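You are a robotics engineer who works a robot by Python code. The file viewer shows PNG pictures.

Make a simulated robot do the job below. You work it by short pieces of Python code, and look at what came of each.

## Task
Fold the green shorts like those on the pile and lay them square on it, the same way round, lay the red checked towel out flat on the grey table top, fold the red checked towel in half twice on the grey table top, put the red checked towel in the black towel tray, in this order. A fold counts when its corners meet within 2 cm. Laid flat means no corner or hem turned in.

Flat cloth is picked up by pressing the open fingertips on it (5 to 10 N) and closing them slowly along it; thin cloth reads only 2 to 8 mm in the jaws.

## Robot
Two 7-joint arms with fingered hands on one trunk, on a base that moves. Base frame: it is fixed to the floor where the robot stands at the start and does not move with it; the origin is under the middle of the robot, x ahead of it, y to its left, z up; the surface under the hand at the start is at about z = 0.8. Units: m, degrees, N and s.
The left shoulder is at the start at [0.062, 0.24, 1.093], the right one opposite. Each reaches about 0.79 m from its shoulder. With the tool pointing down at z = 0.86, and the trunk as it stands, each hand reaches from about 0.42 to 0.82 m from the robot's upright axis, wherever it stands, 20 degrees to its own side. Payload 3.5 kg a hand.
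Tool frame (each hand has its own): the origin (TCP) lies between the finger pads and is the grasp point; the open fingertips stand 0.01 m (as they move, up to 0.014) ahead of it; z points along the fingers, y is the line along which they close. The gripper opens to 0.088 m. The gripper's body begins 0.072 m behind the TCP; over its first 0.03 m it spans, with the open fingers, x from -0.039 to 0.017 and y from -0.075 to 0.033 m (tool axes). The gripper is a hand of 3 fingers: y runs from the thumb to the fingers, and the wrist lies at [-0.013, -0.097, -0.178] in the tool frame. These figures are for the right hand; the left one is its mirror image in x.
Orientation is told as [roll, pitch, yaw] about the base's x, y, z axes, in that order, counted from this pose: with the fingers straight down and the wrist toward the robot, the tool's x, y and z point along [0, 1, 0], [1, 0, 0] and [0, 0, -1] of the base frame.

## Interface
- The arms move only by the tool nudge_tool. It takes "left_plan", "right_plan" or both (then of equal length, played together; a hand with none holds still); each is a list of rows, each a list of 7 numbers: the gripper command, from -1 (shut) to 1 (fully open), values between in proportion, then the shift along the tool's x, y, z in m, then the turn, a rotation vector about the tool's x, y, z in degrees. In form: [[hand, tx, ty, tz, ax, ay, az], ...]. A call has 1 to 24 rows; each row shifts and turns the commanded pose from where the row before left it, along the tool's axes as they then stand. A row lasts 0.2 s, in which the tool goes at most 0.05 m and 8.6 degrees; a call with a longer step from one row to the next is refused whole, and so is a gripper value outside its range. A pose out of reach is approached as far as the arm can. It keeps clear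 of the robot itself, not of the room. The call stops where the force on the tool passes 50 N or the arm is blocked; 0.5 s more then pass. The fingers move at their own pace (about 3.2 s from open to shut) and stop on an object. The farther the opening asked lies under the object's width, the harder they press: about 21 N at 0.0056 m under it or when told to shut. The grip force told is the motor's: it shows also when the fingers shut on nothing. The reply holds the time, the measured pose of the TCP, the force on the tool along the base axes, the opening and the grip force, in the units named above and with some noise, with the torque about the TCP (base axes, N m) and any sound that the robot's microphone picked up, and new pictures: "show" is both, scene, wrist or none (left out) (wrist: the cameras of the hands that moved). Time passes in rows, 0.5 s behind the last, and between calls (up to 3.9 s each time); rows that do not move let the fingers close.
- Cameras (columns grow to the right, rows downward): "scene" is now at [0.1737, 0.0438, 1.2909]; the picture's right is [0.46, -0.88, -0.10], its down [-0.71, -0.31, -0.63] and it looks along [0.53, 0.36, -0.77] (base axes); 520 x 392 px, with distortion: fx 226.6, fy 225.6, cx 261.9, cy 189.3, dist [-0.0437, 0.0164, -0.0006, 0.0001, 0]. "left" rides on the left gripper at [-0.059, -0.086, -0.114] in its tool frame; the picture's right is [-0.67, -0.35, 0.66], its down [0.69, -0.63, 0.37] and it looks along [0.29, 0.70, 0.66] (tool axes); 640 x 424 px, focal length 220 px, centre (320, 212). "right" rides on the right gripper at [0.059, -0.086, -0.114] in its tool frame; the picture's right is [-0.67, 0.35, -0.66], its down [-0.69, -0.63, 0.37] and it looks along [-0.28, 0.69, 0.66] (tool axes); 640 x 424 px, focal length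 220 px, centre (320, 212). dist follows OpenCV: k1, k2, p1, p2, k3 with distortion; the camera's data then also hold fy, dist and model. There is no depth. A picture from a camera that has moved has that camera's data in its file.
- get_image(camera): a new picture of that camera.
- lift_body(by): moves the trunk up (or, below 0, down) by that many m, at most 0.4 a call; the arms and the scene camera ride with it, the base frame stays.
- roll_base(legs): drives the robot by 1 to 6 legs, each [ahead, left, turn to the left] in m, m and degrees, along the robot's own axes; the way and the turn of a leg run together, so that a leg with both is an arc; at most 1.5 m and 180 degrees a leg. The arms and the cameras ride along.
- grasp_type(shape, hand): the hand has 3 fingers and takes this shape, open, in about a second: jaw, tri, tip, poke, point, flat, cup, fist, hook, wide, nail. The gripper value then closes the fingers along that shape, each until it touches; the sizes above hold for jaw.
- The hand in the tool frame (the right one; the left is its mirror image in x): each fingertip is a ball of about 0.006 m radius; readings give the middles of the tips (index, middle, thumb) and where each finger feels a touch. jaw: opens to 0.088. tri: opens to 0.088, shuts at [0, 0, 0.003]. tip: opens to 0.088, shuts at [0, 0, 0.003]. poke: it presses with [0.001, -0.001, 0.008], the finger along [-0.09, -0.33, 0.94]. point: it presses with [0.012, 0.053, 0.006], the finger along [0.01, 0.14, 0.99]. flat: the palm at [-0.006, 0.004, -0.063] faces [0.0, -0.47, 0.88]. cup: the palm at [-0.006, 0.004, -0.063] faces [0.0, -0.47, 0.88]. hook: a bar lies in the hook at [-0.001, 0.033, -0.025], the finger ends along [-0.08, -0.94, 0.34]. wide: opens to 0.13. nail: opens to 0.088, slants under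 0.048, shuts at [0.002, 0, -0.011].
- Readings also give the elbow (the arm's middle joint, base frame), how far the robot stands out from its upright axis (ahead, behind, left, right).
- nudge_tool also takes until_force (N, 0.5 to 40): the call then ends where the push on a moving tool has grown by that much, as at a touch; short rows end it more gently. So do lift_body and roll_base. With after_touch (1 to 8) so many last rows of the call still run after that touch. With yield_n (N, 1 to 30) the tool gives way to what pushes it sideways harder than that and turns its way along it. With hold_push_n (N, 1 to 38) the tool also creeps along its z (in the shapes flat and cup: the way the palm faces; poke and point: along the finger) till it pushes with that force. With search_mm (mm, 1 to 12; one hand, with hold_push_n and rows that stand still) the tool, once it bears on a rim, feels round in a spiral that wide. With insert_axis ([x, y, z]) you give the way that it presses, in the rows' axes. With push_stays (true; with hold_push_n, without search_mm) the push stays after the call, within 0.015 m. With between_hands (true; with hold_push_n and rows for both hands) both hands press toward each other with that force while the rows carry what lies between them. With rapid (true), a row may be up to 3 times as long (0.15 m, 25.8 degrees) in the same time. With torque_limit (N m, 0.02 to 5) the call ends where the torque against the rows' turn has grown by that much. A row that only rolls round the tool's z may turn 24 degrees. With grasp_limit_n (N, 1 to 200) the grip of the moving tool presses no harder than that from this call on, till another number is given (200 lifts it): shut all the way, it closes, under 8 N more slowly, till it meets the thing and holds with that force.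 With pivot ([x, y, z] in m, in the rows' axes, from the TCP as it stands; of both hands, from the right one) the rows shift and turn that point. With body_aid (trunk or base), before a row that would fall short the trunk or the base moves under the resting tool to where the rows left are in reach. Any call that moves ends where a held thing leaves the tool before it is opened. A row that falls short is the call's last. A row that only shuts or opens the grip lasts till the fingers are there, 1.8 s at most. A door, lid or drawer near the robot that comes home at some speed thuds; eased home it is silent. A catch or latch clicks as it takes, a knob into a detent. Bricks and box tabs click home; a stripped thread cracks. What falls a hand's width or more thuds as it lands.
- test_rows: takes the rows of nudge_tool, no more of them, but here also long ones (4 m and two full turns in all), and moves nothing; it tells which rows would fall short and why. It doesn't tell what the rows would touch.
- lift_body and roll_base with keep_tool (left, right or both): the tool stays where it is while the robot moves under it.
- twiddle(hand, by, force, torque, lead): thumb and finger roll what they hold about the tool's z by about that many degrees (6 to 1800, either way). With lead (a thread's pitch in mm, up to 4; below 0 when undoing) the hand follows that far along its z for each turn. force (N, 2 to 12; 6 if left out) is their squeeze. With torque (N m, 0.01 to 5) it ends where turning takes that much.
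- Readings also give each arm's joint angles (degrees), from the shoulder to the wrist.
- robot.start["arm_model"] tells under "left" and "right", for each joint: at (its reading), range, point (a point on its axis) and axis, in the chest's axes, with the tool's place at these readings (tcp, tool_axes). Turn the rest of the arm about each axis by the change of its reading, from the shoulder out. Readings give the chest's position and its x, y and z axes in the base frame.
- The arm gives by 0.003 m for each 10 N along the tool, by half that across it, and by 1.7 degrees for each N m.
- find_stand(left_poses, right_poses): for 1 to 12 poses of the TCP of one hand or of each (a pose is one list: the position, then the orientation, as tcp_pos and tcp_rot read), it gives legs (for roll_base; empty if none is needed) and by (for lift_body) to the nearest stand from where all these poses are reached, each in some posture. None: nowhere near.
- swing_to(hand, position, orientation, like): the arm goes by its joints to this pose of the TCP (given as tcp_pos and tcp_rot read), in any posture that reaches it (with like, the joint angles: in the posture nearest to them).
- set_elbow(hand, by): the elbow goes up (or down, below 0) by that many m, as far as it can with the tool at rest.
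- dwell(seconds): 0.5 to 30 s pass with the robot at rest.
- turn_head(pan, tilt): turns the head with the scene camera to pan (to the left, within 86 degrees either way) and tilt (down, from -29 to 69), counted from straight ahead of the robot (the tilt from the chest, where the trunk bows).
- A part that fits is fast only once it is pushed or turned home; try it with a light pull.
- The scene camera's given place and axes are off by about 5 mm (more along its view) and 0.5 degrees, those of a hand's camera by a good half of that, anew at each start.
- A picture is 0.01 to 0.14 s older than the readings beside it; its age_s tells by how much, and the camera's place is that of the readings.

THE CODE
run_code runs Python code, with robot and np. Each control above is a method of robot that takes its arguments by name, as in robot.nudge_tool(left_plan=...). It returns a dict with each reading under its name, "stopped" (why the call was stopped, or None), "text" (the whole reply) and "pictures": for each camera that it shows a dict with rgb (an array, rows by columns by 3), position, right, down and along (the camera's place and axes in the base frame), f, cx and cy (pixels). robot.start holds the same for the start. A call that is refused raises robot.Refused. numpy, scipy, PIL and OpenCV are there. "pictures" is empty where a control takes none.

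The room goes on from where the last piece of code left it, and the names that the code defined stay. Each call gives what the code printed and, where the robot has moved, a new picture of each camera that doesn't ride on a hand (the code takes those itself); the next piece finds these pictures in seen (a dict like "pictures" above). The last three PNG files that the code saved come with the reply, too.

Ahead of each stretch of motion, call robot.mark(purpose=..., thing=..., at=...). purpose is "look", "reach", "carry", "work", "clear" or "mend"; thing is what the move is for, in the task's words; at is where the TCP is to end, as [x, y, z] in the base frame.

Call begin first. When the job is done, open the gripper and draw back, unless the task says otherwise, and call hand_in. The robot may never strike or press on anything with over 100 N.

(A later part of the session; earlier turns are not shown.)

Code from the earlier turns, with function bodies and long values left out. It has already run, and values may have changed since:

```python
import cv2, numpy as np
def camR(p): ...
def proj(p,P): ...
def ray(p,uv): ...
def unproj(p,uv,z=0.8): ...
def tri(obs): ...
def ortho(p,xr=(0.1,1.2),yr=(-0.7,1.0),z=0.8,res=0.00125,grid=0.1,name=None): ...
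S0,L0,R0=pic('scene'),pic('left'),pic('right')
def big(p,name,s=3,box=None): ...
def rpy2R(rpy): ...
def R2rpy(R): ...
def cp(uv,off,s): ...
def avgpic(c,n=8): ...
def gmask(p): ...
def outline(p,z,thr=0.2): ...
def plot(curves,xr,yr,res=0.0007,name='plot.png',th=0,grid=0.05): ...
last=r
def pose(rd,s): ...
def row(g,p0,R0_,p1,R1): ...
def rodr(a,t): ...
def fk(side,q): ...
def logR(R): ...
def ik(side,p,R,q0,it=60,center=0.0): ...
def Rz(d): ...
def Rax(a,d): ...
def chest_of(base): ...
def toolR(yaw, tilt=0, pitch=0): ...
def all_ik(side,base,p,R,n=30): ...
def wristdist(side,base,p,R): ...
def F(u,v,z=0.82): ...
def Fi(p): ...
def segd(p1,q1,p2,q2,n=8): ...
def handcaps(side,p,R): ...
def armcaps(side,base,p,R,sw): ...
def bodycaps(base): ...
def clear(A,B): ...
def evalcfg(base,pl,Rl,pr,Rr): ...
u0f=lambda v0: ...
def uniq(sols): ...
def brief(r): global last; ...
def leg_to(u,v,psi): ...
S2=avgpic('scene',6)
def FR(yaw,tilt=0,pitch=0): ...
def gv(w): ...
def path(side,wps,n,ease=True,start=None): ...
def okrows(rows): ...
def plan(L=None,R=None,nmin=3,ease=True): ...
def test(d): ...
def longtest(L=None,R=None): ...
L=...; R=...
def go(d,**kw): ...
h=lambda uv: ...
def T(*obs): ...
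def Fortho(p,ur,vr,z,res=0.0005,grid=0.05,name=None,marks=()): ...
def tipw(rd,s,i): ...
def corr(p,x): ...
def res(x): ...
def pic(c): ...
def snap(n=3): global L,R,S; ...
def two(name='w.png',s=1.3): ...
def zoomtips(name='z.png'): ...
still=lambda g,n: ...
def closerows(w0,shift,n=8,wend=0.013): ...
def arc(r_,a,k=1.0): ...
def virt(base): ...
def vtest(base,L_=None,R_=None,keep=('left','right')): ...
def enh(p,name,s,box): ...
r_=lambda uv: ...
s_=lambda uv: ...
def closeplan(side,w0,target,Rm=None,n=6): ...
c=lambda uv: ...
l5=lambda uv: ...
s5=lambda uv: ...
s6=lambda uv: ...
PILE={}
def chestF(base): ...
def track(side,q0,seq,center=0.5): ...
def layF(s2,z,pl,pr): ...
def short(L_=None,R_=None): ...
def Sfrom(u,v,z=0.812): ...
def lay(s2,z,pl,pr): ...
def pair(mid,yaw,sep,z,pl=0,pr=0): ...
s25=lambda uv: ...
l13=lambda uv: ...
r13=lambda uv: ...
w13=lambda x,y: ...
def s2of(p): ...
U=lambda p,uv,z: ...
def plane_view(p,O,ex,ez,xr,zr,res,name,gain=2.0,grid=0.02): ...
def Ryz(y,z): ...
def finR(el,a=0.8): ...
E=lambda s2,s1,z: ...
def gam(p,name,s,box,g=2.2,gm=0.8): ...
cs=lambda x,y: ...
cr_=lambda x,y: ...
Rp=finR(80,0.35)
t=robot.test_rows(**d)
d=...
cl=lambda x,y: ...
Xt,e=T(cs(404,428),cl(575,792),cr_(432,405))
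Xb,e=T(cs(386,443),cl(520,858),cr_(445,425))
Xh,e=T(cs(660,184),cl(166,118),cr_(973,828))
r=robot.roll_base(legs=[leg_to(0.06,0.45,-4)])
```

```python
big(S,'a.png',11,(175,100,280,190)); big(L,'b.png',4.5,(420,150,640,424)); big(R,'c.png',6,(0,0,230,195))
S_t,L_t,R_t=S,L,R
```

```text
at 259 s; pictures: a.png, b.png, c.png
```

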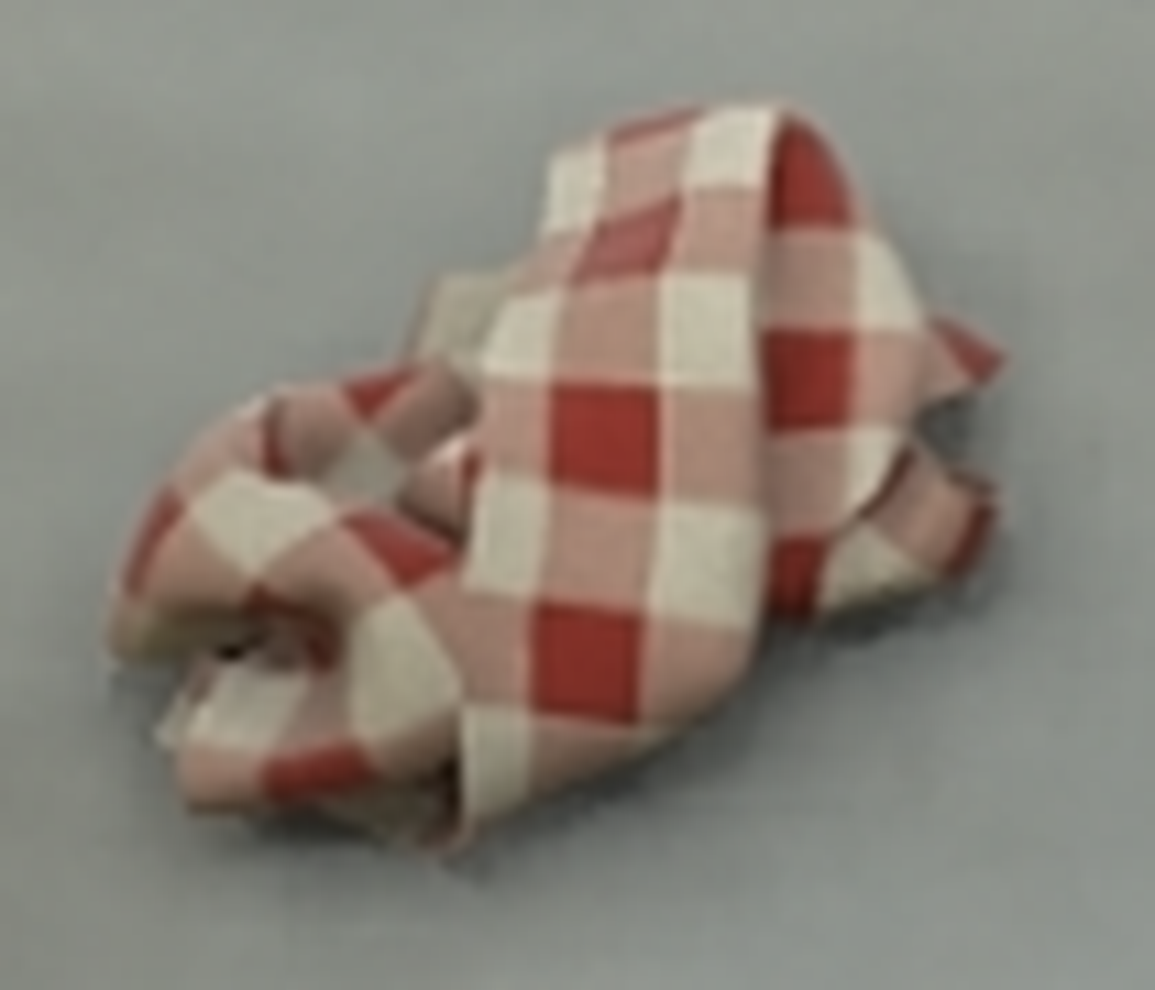

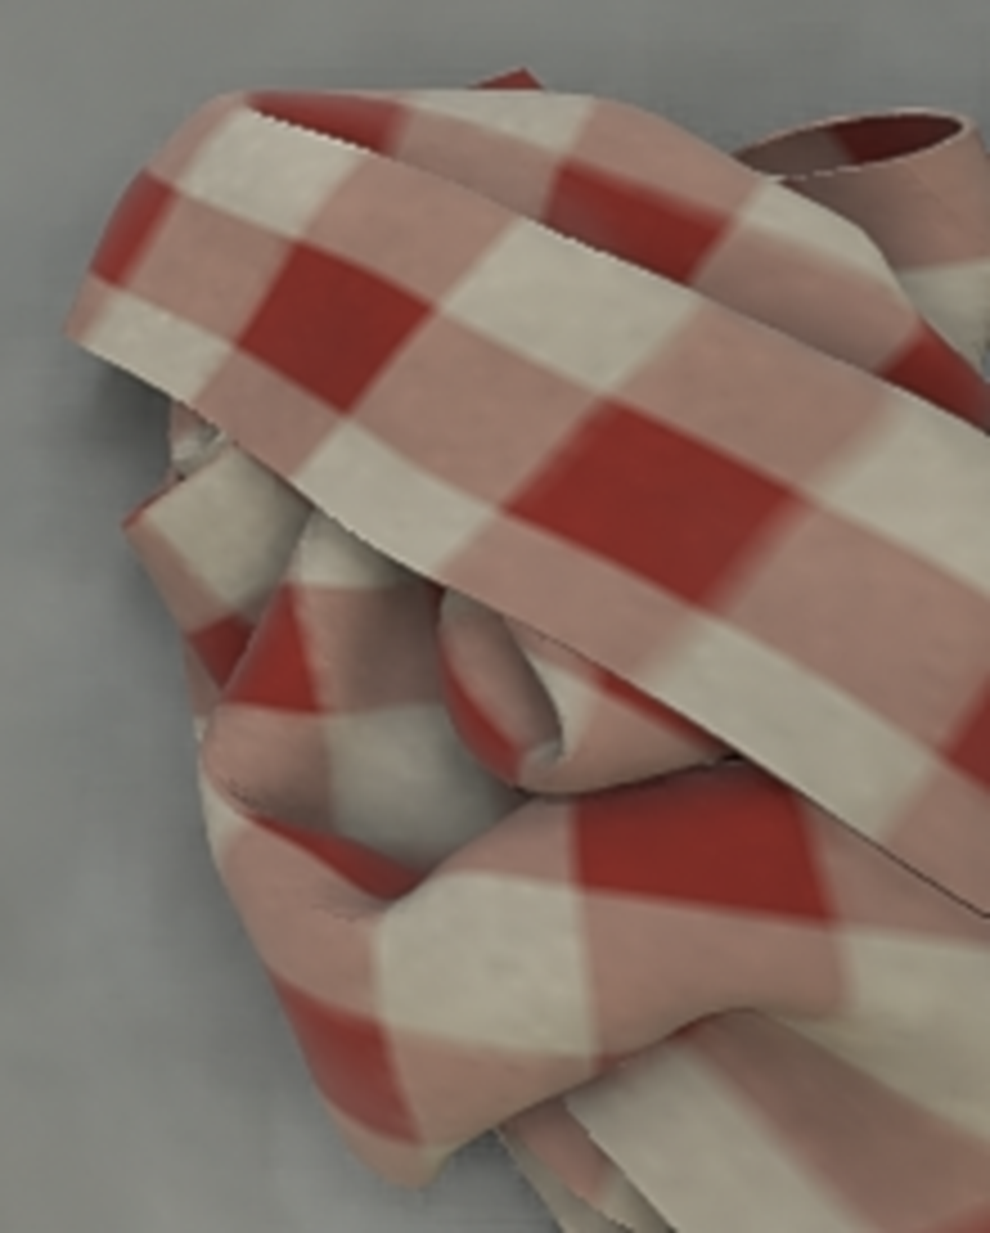

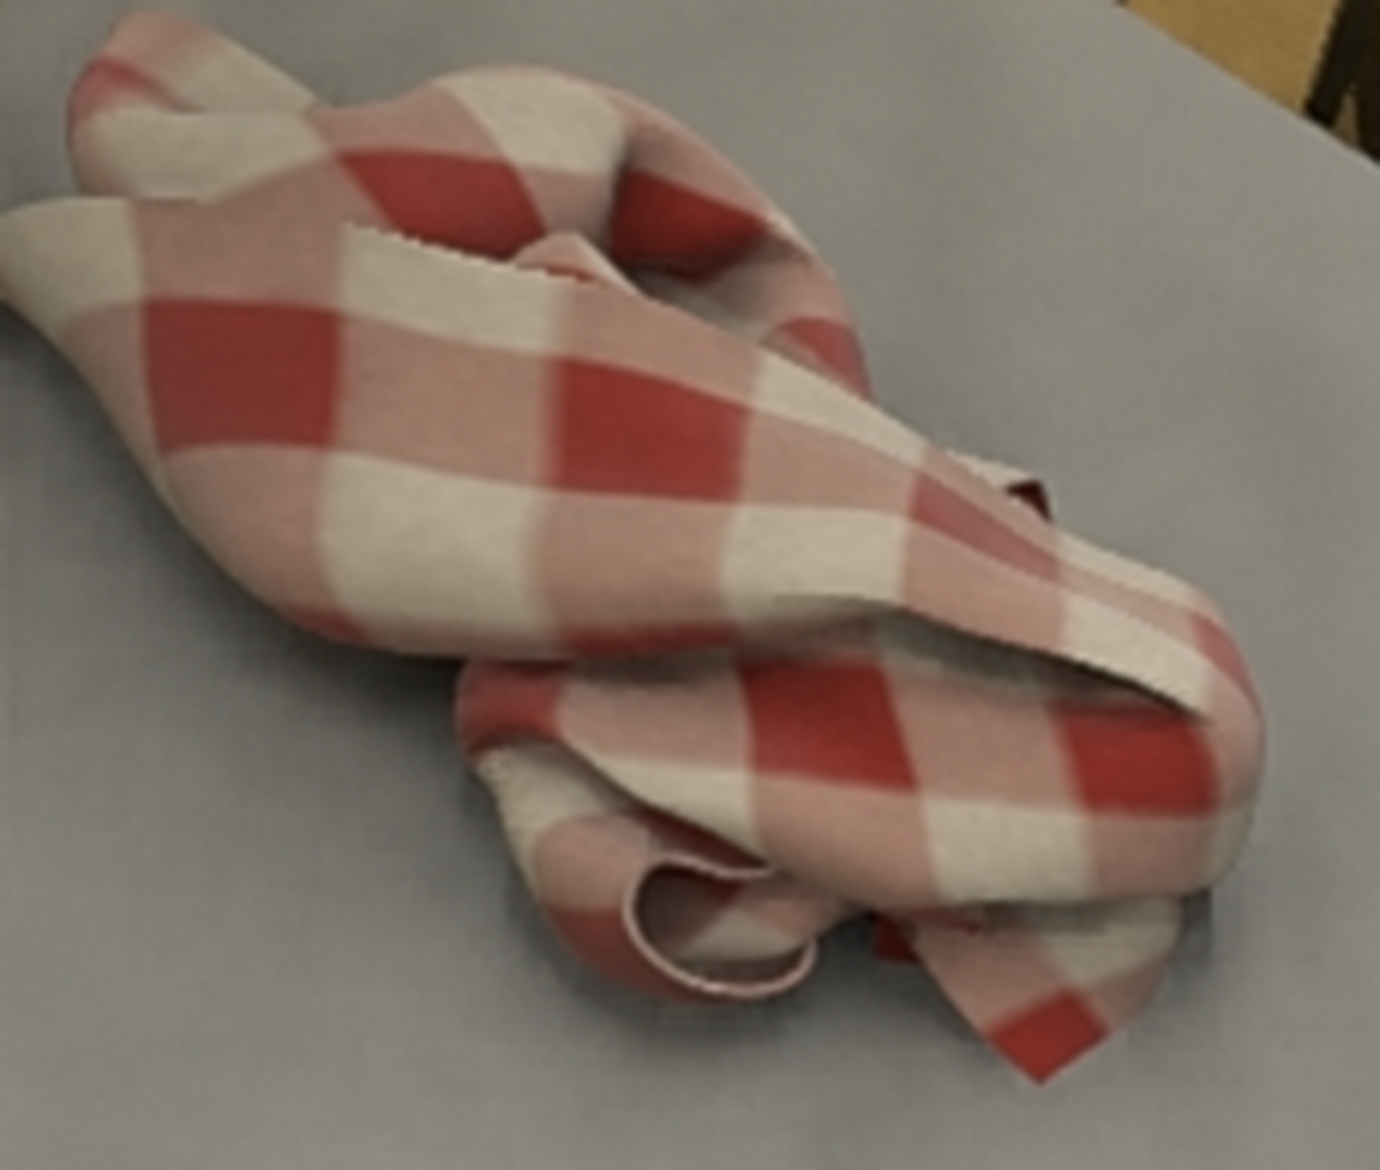

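```python
cs=lambda x,y:(S,cp((x,y),(175,100),11)); cl=lambda x,y:(L,cp((x,y),(420,150),4.5)); cr_=lambda x,y:(R,cp((x,y),(0,0),6))
C0,e=T(cs(1008,357),cl(525,68),cr_(1040,1085)); print('corner',C0,e)
A,e=T(cs(975,388),cr_(985,1035)); print('edgeA',A,e,np.linalg.norm(A-C0))
pts={}
for k,o in dict(a=(cs(553,383),cl(500,510),cr_(750,405)),b=(cs(660,388),cl(607,398),cr_(738,503)),c=(cs(660,497),cl(800,497),cr_(548,490)),d=(cs(548,483),cl(707,610),cr_(555,357)),
   top=(cs(778,108),cl(243,97),cr_(1215,715))).items():
    X,e=T(*o); pts[k]=X; print(k,X,e)
for p,q in ('ab','bc','cd','da'): print(p,q,np.linalg.norm(pts[p]-pts[q]).round(4))
for k,uv in dict(e1=(905,940),e2=(1180,920),e3=(1110,1030),c2=(878,962)).items(): print(k,[U(*cr_(*uv),z) for z in (0.803,0.812)])
# tray
for k,o in dict(nr_top=((S,h((569,147))),(L,w13(530,109)),(R,w13(1235,273))),fr_top=((S,h((567,39))),(L,w13(412,106))),nr_bot=((S,h((567,173))),(L,w13(545,142))),
   nl_top=((S2,cp((577,180),(120,60),4)),(R,w13(1197,80))),fl_top=((S,h((368,37))),(R,w13(1297,140)))).items():
    X,e=T(*o); print(k,X,e)
for uv in [(182,455),(1035,476),(600,468)]: print(U(S,h(uv),0.799))
```

```text
corner [0.6127 0.4062 0.8021] [0.0008, 0.0006, 0.001]
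edgeA [0.603  0.4153 0.8033] [0.0001, 0.0001] 0.013354400023962166
a [0.5671 0.5071 0.8543] [0.0004, 0.0007, 0.0005]
b [0.5649 0.4842 0.8541] [0.0004, 0.0006, 0.0002]
c [0.5428 0.4849 0.8444] [0.0004, 0.0005, 0.0008]
d [0.5432 0.5073 0.8506] [0.0005, 0.0008, 0.0005]
top [0.6331 0.4567 0.8652] [0.0014, 0.0011, 0.0005]
a b 0.023
b c 0.0241
c d 0.0232
d a 0.0242
e1 [array([0.5909, 0.4352, 0.803 ]), array([0.5897, 0.4294, 0.812 ])]
e2 [array([0.6422, 0.4511, 0.803 ]), array([0.6393, 0.4447, 0.812 ])]
e3 [array([0.6255, 0.4198, 0.803 ]), array([0.6231, 0.4145, 0.812 ])]
c2 [array([0.5864, 0.4293, 0.803 ]), array([0.5853, 0.4236, 0.812 ])]
nr_top [0.7822 0.3488 0.8499] [0.001, 0.0027, 0.0018]
fr_top [1.0541 0.3292 0.8497] [0.0006, 0.0006]
nr_bot [0.7901 0.3469 0.797 ] [0.001, 0.001]
nl_top [0.8183 0.6896 0.8452] [0.0043, 0.0043]
fl_top [1.0628 0.661  0.8525] [0.0018, 0.0018]
[0.3686 0.8037 0.799 ]
[ 0.3077 -0.1264  0.799 ]
[0.3382 0.3484 0.799 ]
at 259 s; pictures: none, as the robot has not moved
```

```python
for k,o in dict(bulge1=(cs(922,330),cl(593,100),cr_(935,905)),red=(cs(855,330),cl(567,163),cr_(918,792)),b2=(cs(905,430),cl(770,182),cr_(765,865)),b3=(cs(860,232),cl(408,100),cr_(1080,808)),loop=(cs(995,505),cl(965,122),cr_(680,975))).items():
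    X,e=T(*o); print(k,X,e)
print([l for l in last['text'].split('\n') if l.startswith(('trunk','stands'))])
Fortho(S,(0.45,0.72),(0.33,0.65),0.803,0.0003,0.02,'a.png');
```

```text
bulge1 [0.5932 0.4262 0.8335] [0.0025, 0.0003, 0.0025]
red [0.5893 0.4425 0.8412] [0.0004, 0.0002, 0.0005]
b2 [0.5687 0.4315 0.829 ] [0.0021, 0.0013, 0.0016]
b3 [0.6133 0.4409 0.8475] [0.0008, 0.0012, 0.0005]
loop [0.5556 0.4115 0.8207] [0.0015, 0.0024, 0.0022]
['trunk travel left (down, up): [-0.176, 0.279]', 'stands out: [0.67, 0.26, 0.49, 0.48]']
at 259 s; pictures: a.png
```

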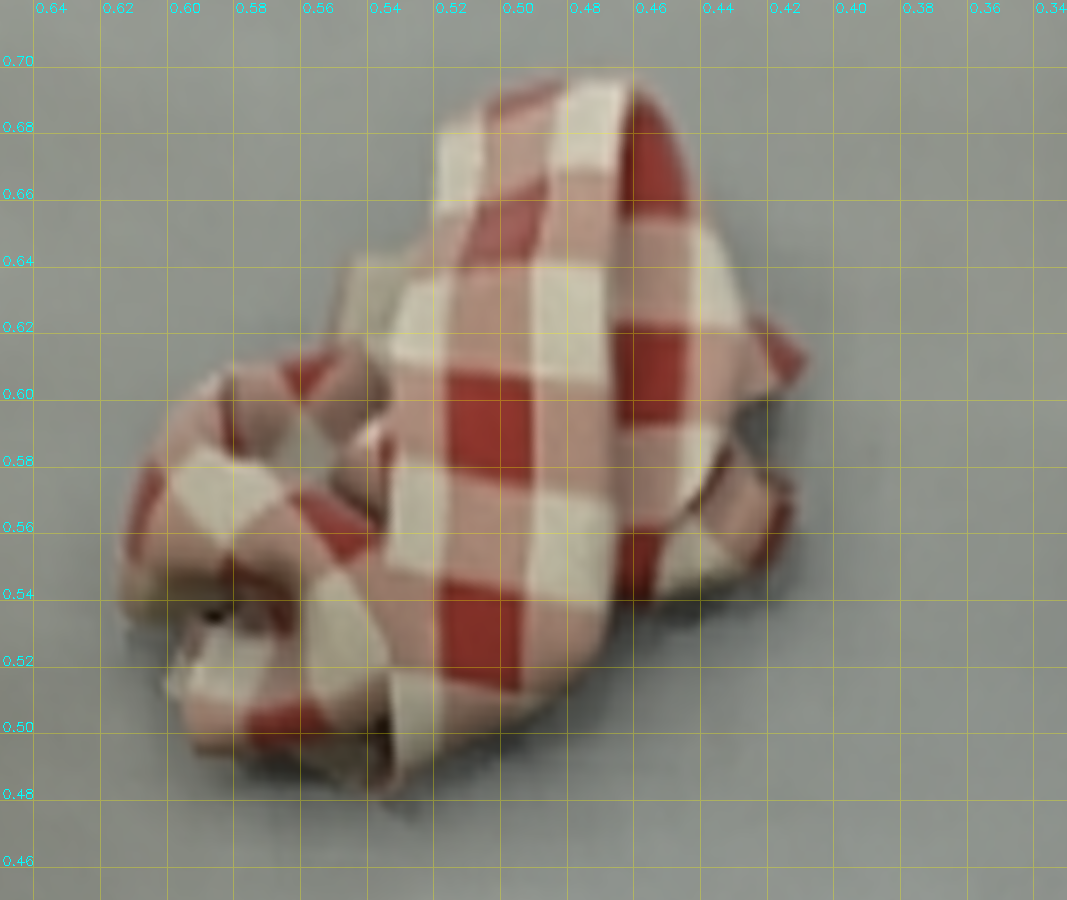

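```python
a_=np.array([-0.73,0.683]); b_=np.array([0.683,0.73])
G=F(*(C0[:2]+0.012*a_+0.0205*b_),0.8145); Rg=FR(46.9)
pre=G+F(*(-0.028*a_),0.004)
robot.mark(purpose="reach",thing="corner of the red checked towel",at=[float(x) for x in G])
g_=gv(0.025)
d=plan(R=[(0.5,pre+F(0.01,-0.025,0.035),Rg,g_),(0.75,pre,Rg,g_),(1,G,Rg,g_)],nmin=13)
t=robot.test_rows(**d); print(len(d['right_plan']),t['text'].split('\n')[0:2])
if 'every row' in t['text']:
    r=go(d)
    snap(8); big(R,'a.png',4,(160,140,440,380)); big(S,'b.png',8,(175,70,320,190)); big(L,'c.png',3,(380,50,640,424))
```

```text
13 ['every row is in reach', 'right fingertips at the last pose, as now bent (base frame): [[0.444, 0.65, 0.811], [0.457, 0.644, 0.811], [0.42, 0.581, 0.811]]']
L F [0.6417 0.576  0.9592] rot [-0.2, -0.2, 2.4] f [0.0, 4.2, 0.0] w 0.062 gf 0.1 q [96.7, 66.8, -75.9, 105.7, 89.5, -72.1, 73.1]
R F [0.6178 0.43   0.8145] rot [0.0, 0.3, 66.5] f [1.0, -0.8, -1.6] w 0.0244 gf 0.2 q [69.7, 31.6, -54.2, 87.8, 75.1, -72.2, 35.0]
base F [0.0477 0.4417] -2.2 chest [-0.0716, 0.4459, 1.0958] head [0.0, 52.0] t 262.3 stopped None
  >> right joints allow a turn about the tool's z of: [120.0, -80.0]
at 262 s; pictures: scene, a.png, b.png, c.png
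```

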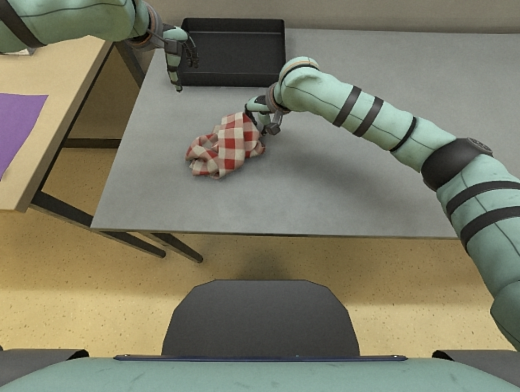

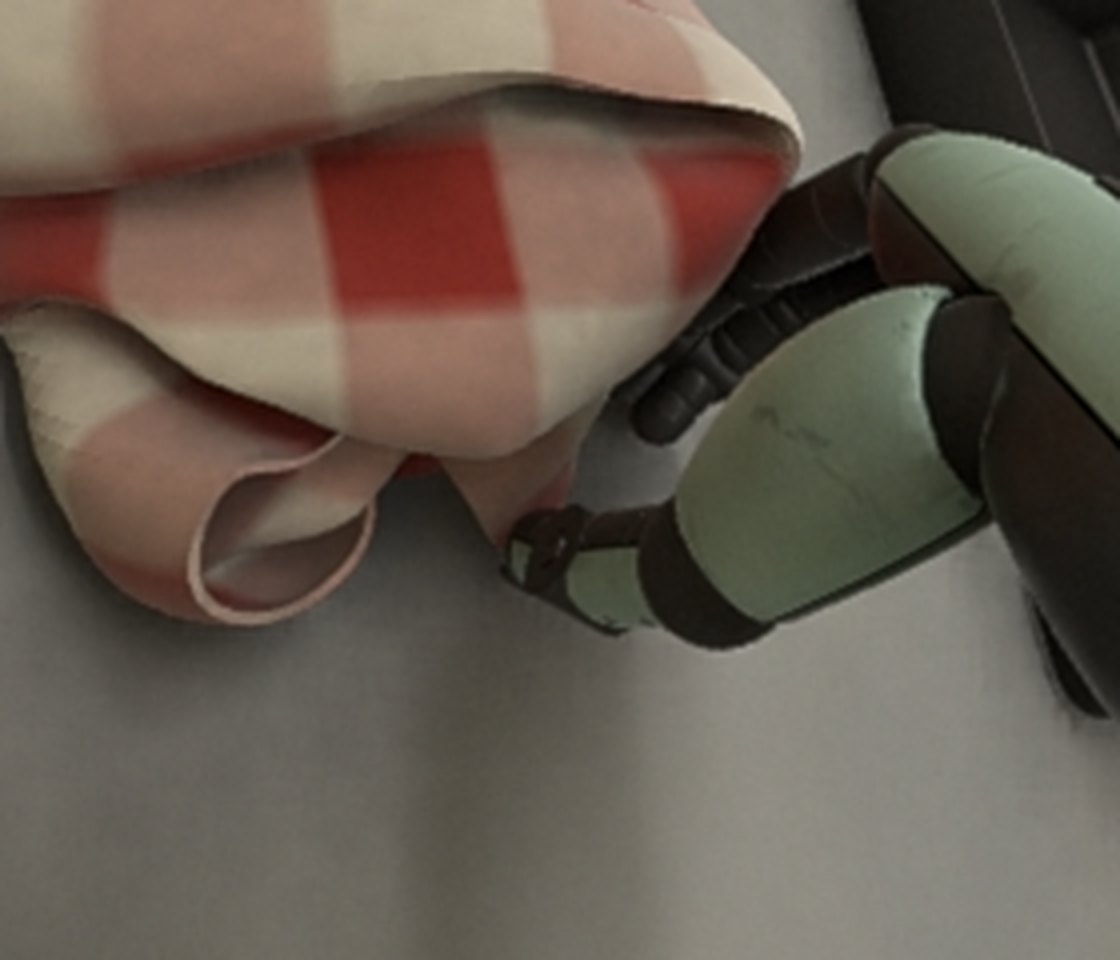

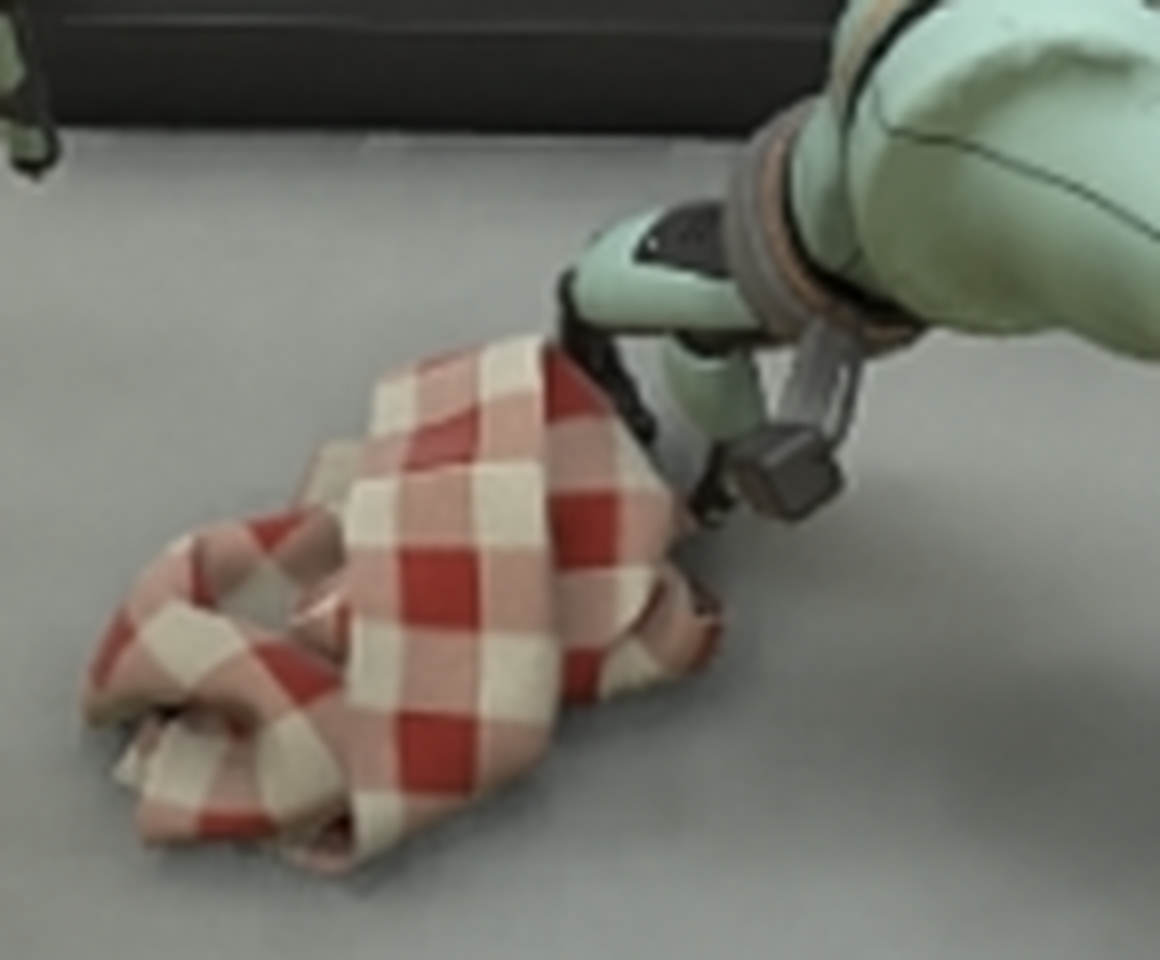

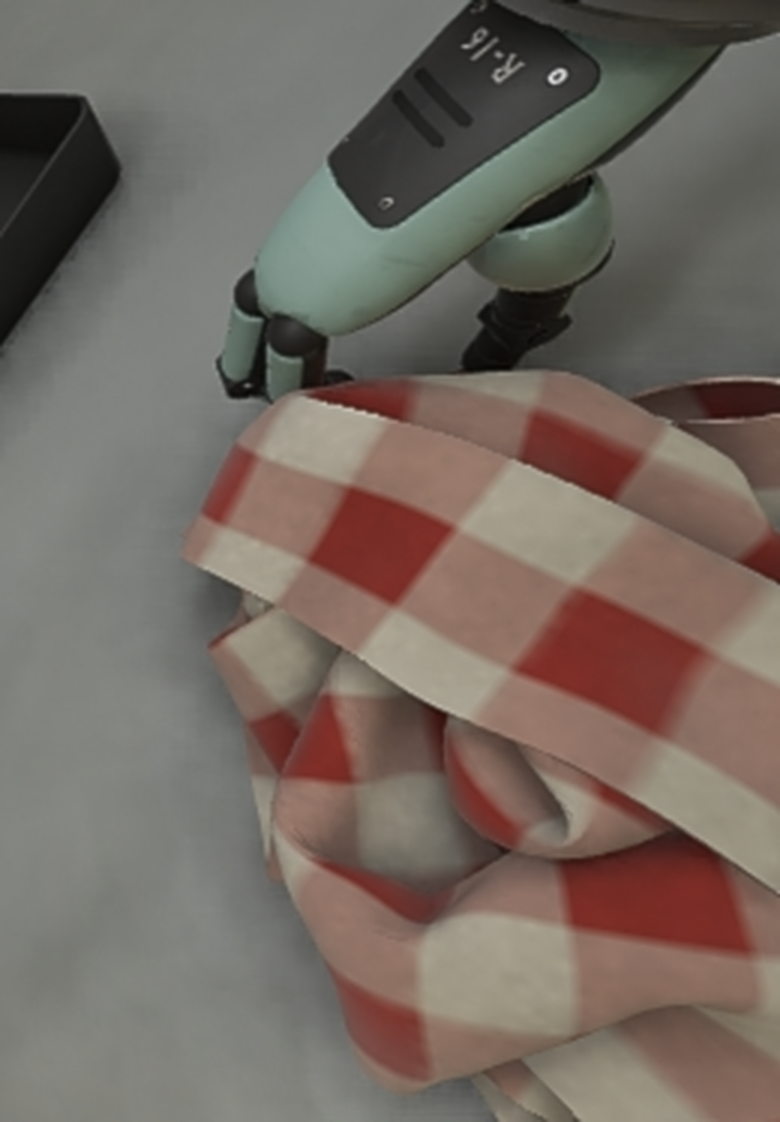

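```python
robot.mark(purpose="mend",thing="corner of the red checked towel",at=[float(x) for x in G])
d=plan(R=[(1,G+F(*(0.002*a_),0.018),Rg,g_)],nmin=3)
r=go(d)
snap(8); big(R,'a.png',4,(160,140,440,380)); big(S,'b.png',8,(175,70,320,190))
```

```text
L F [0.6417 0.5761 0.9591] rot [-0.2, -0.2, 2.4] f [0.0, 4.3, 0.0] w 0.062 gf 0.1 q [96.7, 66.8, -75.9, 105.7, 89.5, -72.1, 73.1]
R F [0.6164 0.4306 0.8322] rot [0.0, -0.3, 67.0] f [-0.9, -0.1, -2.2] w 0.0244 gf 0.1 q [70.9, 32.6, -53.5, 89.7, 76.7, -73.6, 36.0]
base F [0.0477 0.4417] -2.2 chest [-0.0716, 0.4459, 1.0958] head [0.0, 52.0] t 263.2 stopped None
  >> right joints allow a turn about the tool's z of: [100.0, -80.0]
at 263 s; pictures: scene, a.png, b.png
```

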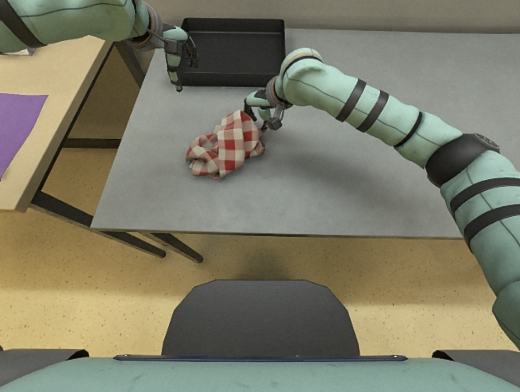

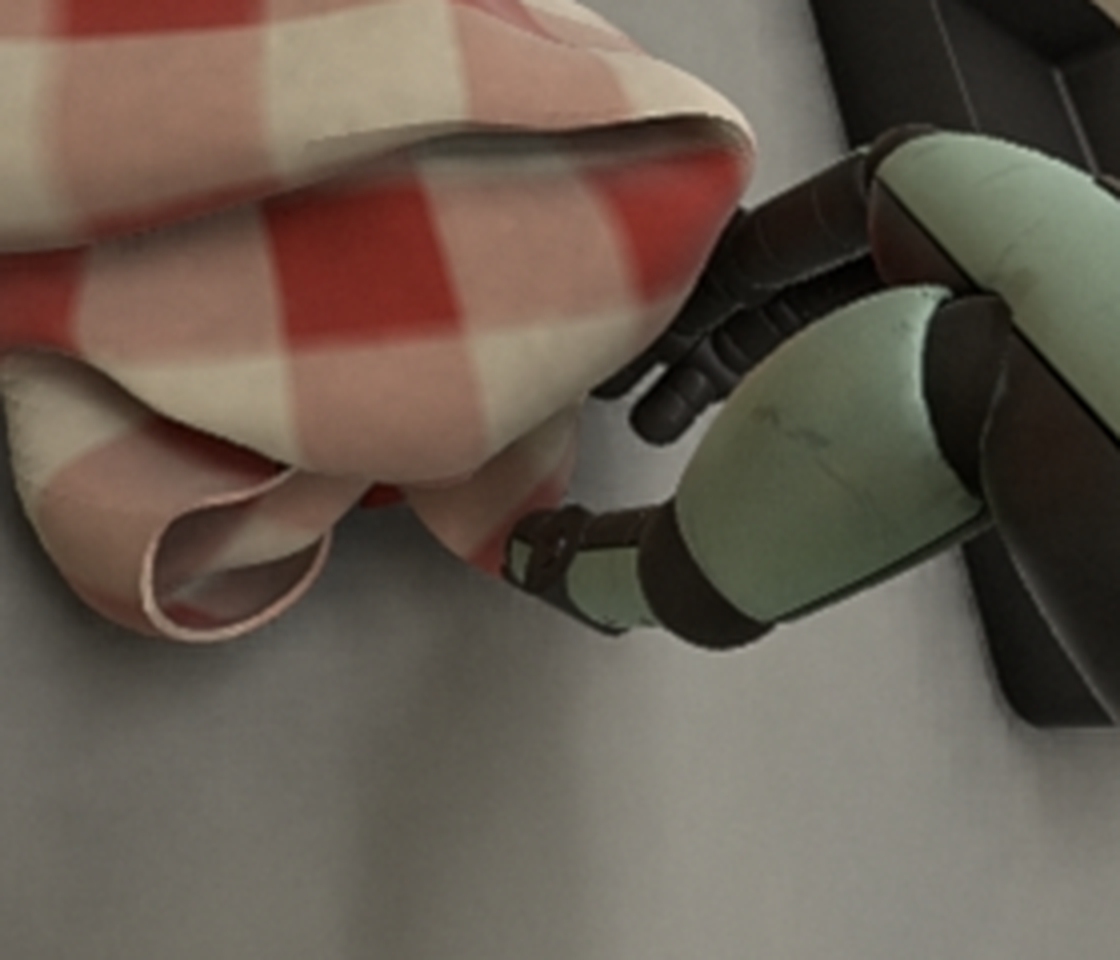

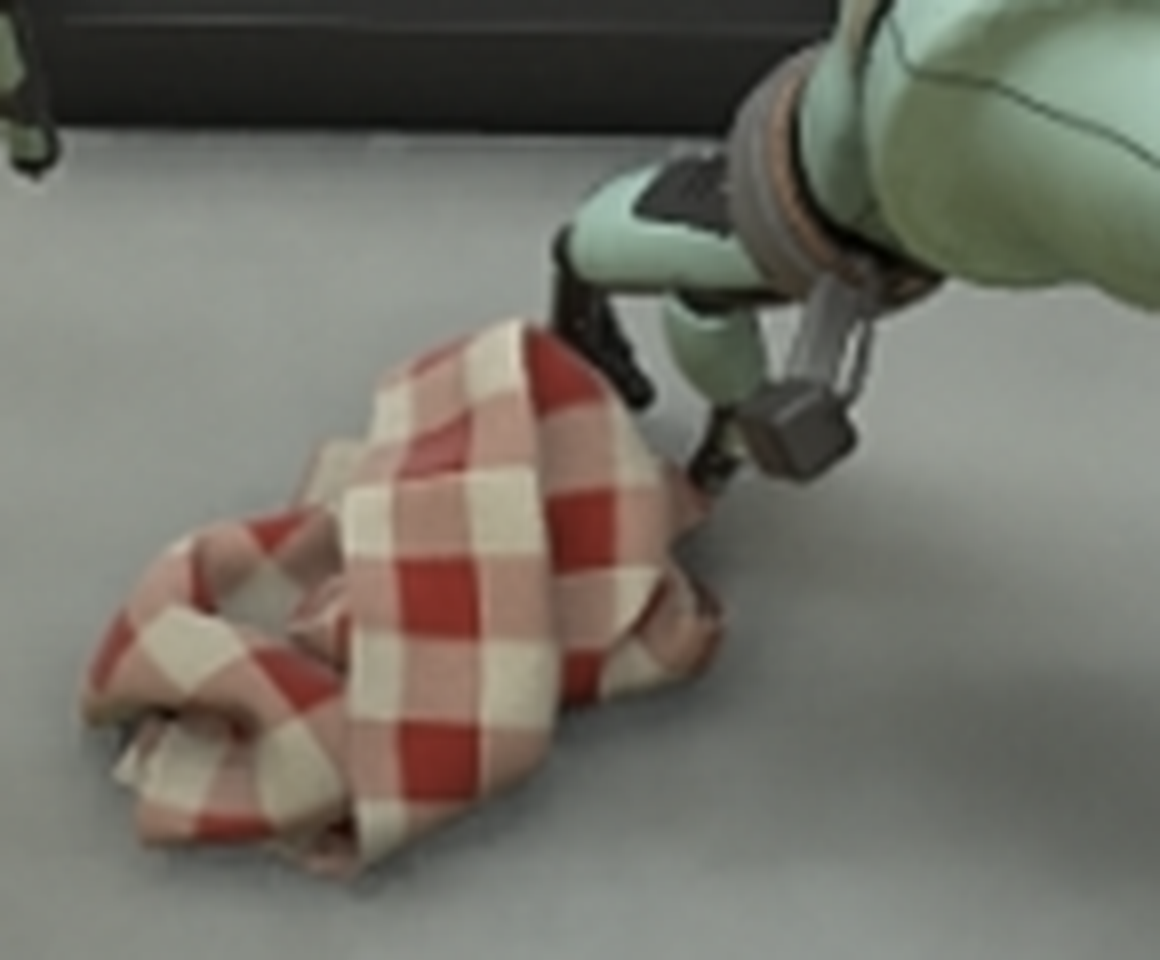

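```python
cr_=lambda x,y:(R,cp((x,y),(160,140),4))
for k,uv in dict(redB=(563,485),pinkB=(578,430),top=(583,400),redA=(465,557),A2=(408,490)).items(): print(k,[U(*cr_(*uv),z) for z in (0.803,0.812,0.82)])
for k,P in dict(C0=C0,A=A,B=(0.6255,0.4198,0.803)).items(): print(k,(proj(R,F(*P))-[160,140])*4+1.5)
X,e=T((S,cp((703,525),(175,70),8)),cr_(465,557)); print(X,e)
Fortho(R,(0.55,0.67),(0.37,0.49),0.803,0.00015,0.01,'a.png');
Fortho(R_t,(0.55,0.67),(0.37,0.49),0.803,0.00015,0.01,'b.png');
```

```text
redB [array([0.6297, 0.4302, 0.803 ]), array([0.6225, 0.4288, 0.812 ]), array([0.6161, 0.4275, 0.82  ])]
pinkB [array([0.6364, 0.4418, 0.803 ]), array([0.6288, 0.4396, 0.812 ]), array([0.6221, 0.4377, 0.82  ])]
top [array([0.6394, 0.4486, 0.803 ]), array([0.6316, 0.446 , 0.812 ]), array([0.6247, 0.4437, 0.82  ])]
redA [array([0.604 , 0.4187, 0.803 ]), array([0.5984, 0.418 , 0.812 ]), array([0.5934, 0.4173, 0.82  ])]
A2 [array([0.5941, 0.432 , 0.803 ]), array([0.589 , 0.4304, 0.812 ]), array([0.5846, 0.429 , 0.82  ])]
C0 [511.3738 619.8353]
A [463.6702 576.6363]
B [555.7226 537.7832]
[0.6066 0.4187 0.7982] [0.0006, 0.0006]
at 263 s; pictures: a.png, b.png
```

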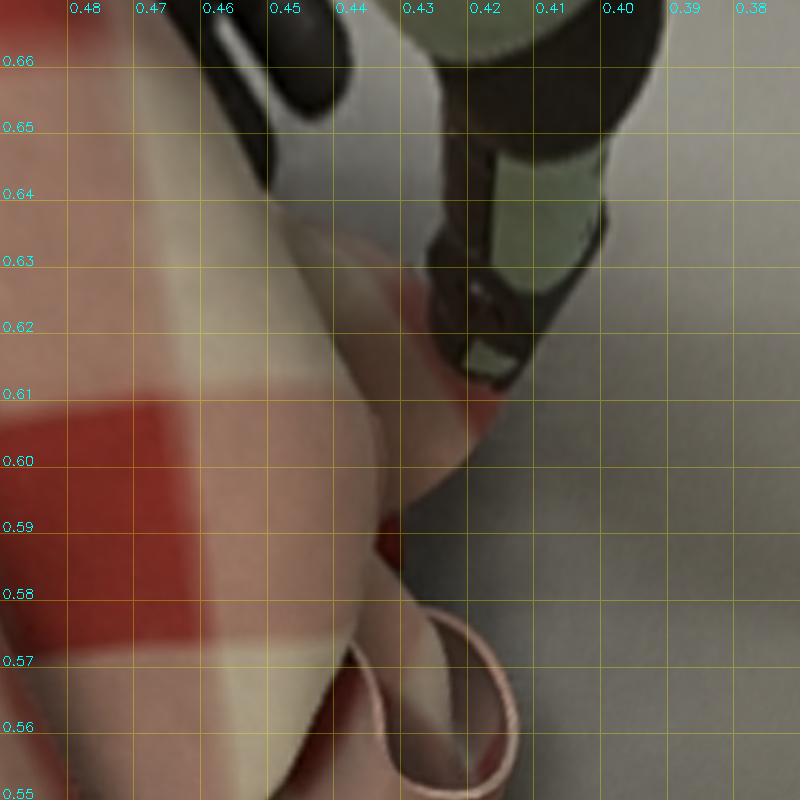

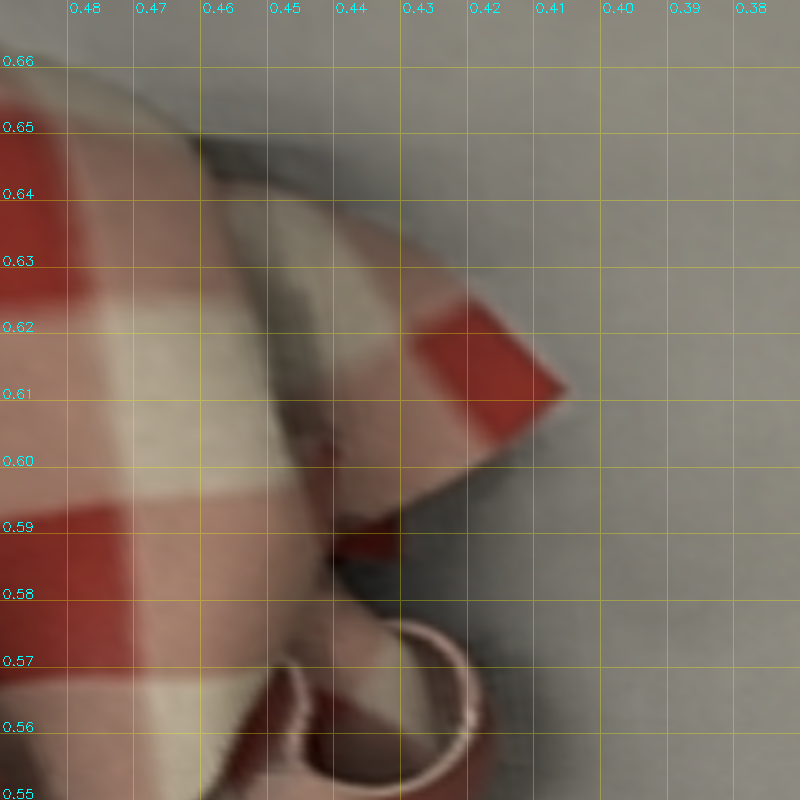

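```python
G=F(0.6140,0.4335,0.8135); g_=gv(0.030)
d=plan(R=[(0.4,G+F(0,0,0.017),Rg,g_),(1,G,Rg,g_)],nmin=5)
r=go(d)
r=go(dict(right_plan=still(g_,5)),hold_push_n=6)
snap(4); big(R,'a.png',4,(160,140,440,380))
print(r['right_gripper_width'])
```

```text
L F [0.6418 0.5759 0.9592] rot [-0.2, -0.2, 2.4] f [0.1, 4.1, 0.0] w 0.062 gf 0.1 q [96.7, 66.8, -75.9, 105.7, 89.5, -72.1, 73.1]
R F [0.6142 0.4334 0.8134] rot [-0.3, 0.2, 67.1] f [-0.1, -1.4, -1.1] w 0.0286 gf 0.1 q [69.6, 31.3, -54.5, 88.5, 74.5, -72.2, 35.3]
base F [0.0477 0.4417] -2.2 chest [-0.0715, 0.4458, 1.0958] head [0.0, 52.0] t 264.6 stopped None
  >> right joints allow a turn about the tool's z of: [120.0, -80.0]
L F [0.6414 0.5758 0.9591] rot [-0.1, -0.2, 2.4] f [0.5, 4.3, -0.3] w 0.062 gf 0.0 q [96.6, 66.7, -75.9, 105.5, 89.5, -72.0, 73.0]
R F [0.6148 0.4342 0.8105] rot [-0.2, -0.3, 67.0] f [0.6, -1.3, 6.5] w 0.0298 gf 0.0 q [69.2, 31.1, -54.5, 88.1, 73.7, -71.3, 34.8]
base F [0.0477 0.4417] -2.2 chest [-0.0723, 0.4454, 1.0959] head [0.0, 52.0] t 265.9 stopped None
  >> left_mean force: [0.41, 4.33, -0.11]
  >> right_mean force: [-0.46, -1.14, 3.64]
  >> right_touch: [-, -, [0.003, -0.0239, 0.0095]]
  >> right joints allow a turn about the tool's z of: [120.0, -80.0]
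0.0298
at 266 s; pictures: scene, a.png
```

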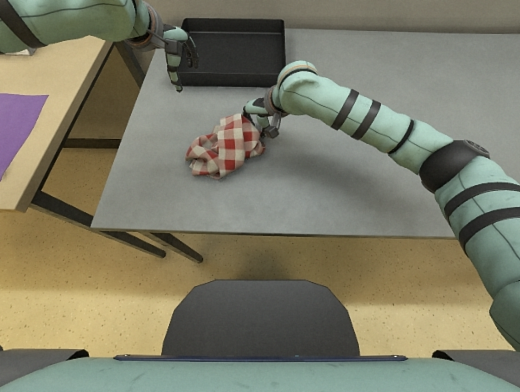

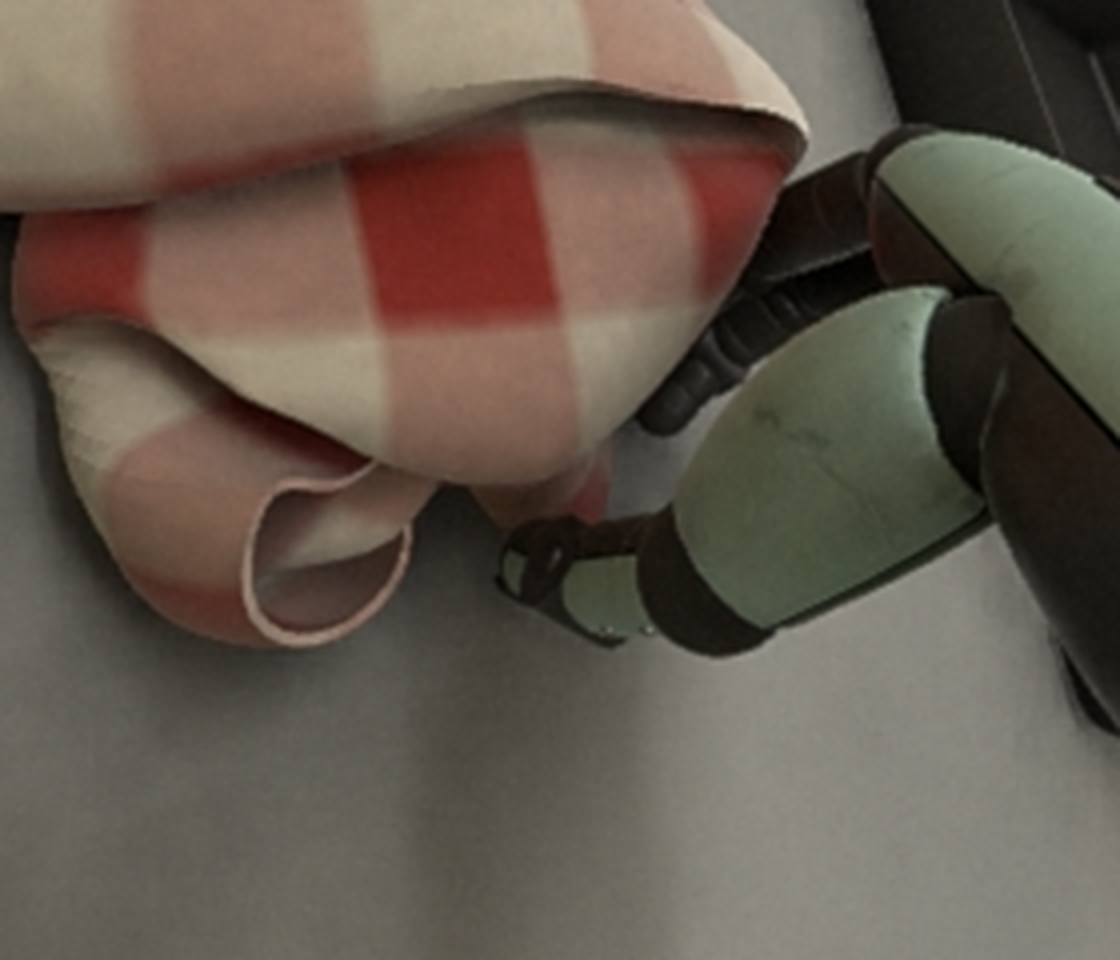

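```python
r=go(dict(right_plan=closerows(0.030,0,n=5)),hold_push_n=5)
snap(4); big(R,'a.png',4,(160,140,440,380))
p0,R0=pose(last,'right')
robot.mark(purpose="work",thing="lift the red checked towel by its corner",at=[float(x) for x in F(0.55,0.40,1.45)])
d=plan(R=[(1,F(0.61,0.39,0.87),FR(47,0,5),-1)],nmin=5)
r=go(d)
snap(6); big(R,'b.png',2); big(S,'c.png',8,(175,70,320,190))
```

```text
L F [0.6409 0.5763 0.9598] rot [-0.1, -0.2, 2.4] f [0.8, 2.1, -0.3] w 0.062 gf 0.0 q [96.7, 66.8, -75.9, 105.5, 89.5, -72.0, 73.0]
R F [0.6133 0.4343 0.8087] rot [-0.3, 0.0, 67.1] f [1.2, -0.5, 4.5] w 0.0028 gf 21.1 q [69.1, 31.0, -54.6, 88.0, 73.8, -71.4, 34.8]
base F [0.0476 0.4418] -2.1 chest [-0.073, 0.4456, 1.0959] head [0.0, 52.0] t 269.6 stopped None
  >> left_mean force: [0.68, 3.7, -0.28]
  >> right_mean force: [-0.01, -1.01, 4.4]
  >> right_touch: [[0.0082, 0.0047, 0.0082], -, -]
  >> right joints allow a turn about the tool's z of: [120.0, -80.0]
L F [0.6415 0.5756 0.9595] rot [-0.1, -0.2, 2.4] f [1.1, 2.9, -1.2] w 0.062 gf 0.1 q [96.7, 66.8, -75.9, 105.7, 89.5, -72.1, 73.1]
R F [0.6106 0.3896 0.8675] rot [0.1, -4.9, 66.7] f [-1.0, -1.0, -3.5] w 0.0 gf 20.9 q [68.2, 41.6, -49.2, 99.1, 79.0, -71.9, 35.3]
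base F [0.0477 0.4417] -2.1 chest [-0.0717, 0.4453, 1.0959] head [0.0, 52.0] t 271.3 stopped None
  >> right joints allow a turn about the tool's z of: [90.0, -120.0]
at 271 s; pictures: scene, a.png, b.png, c.png
```

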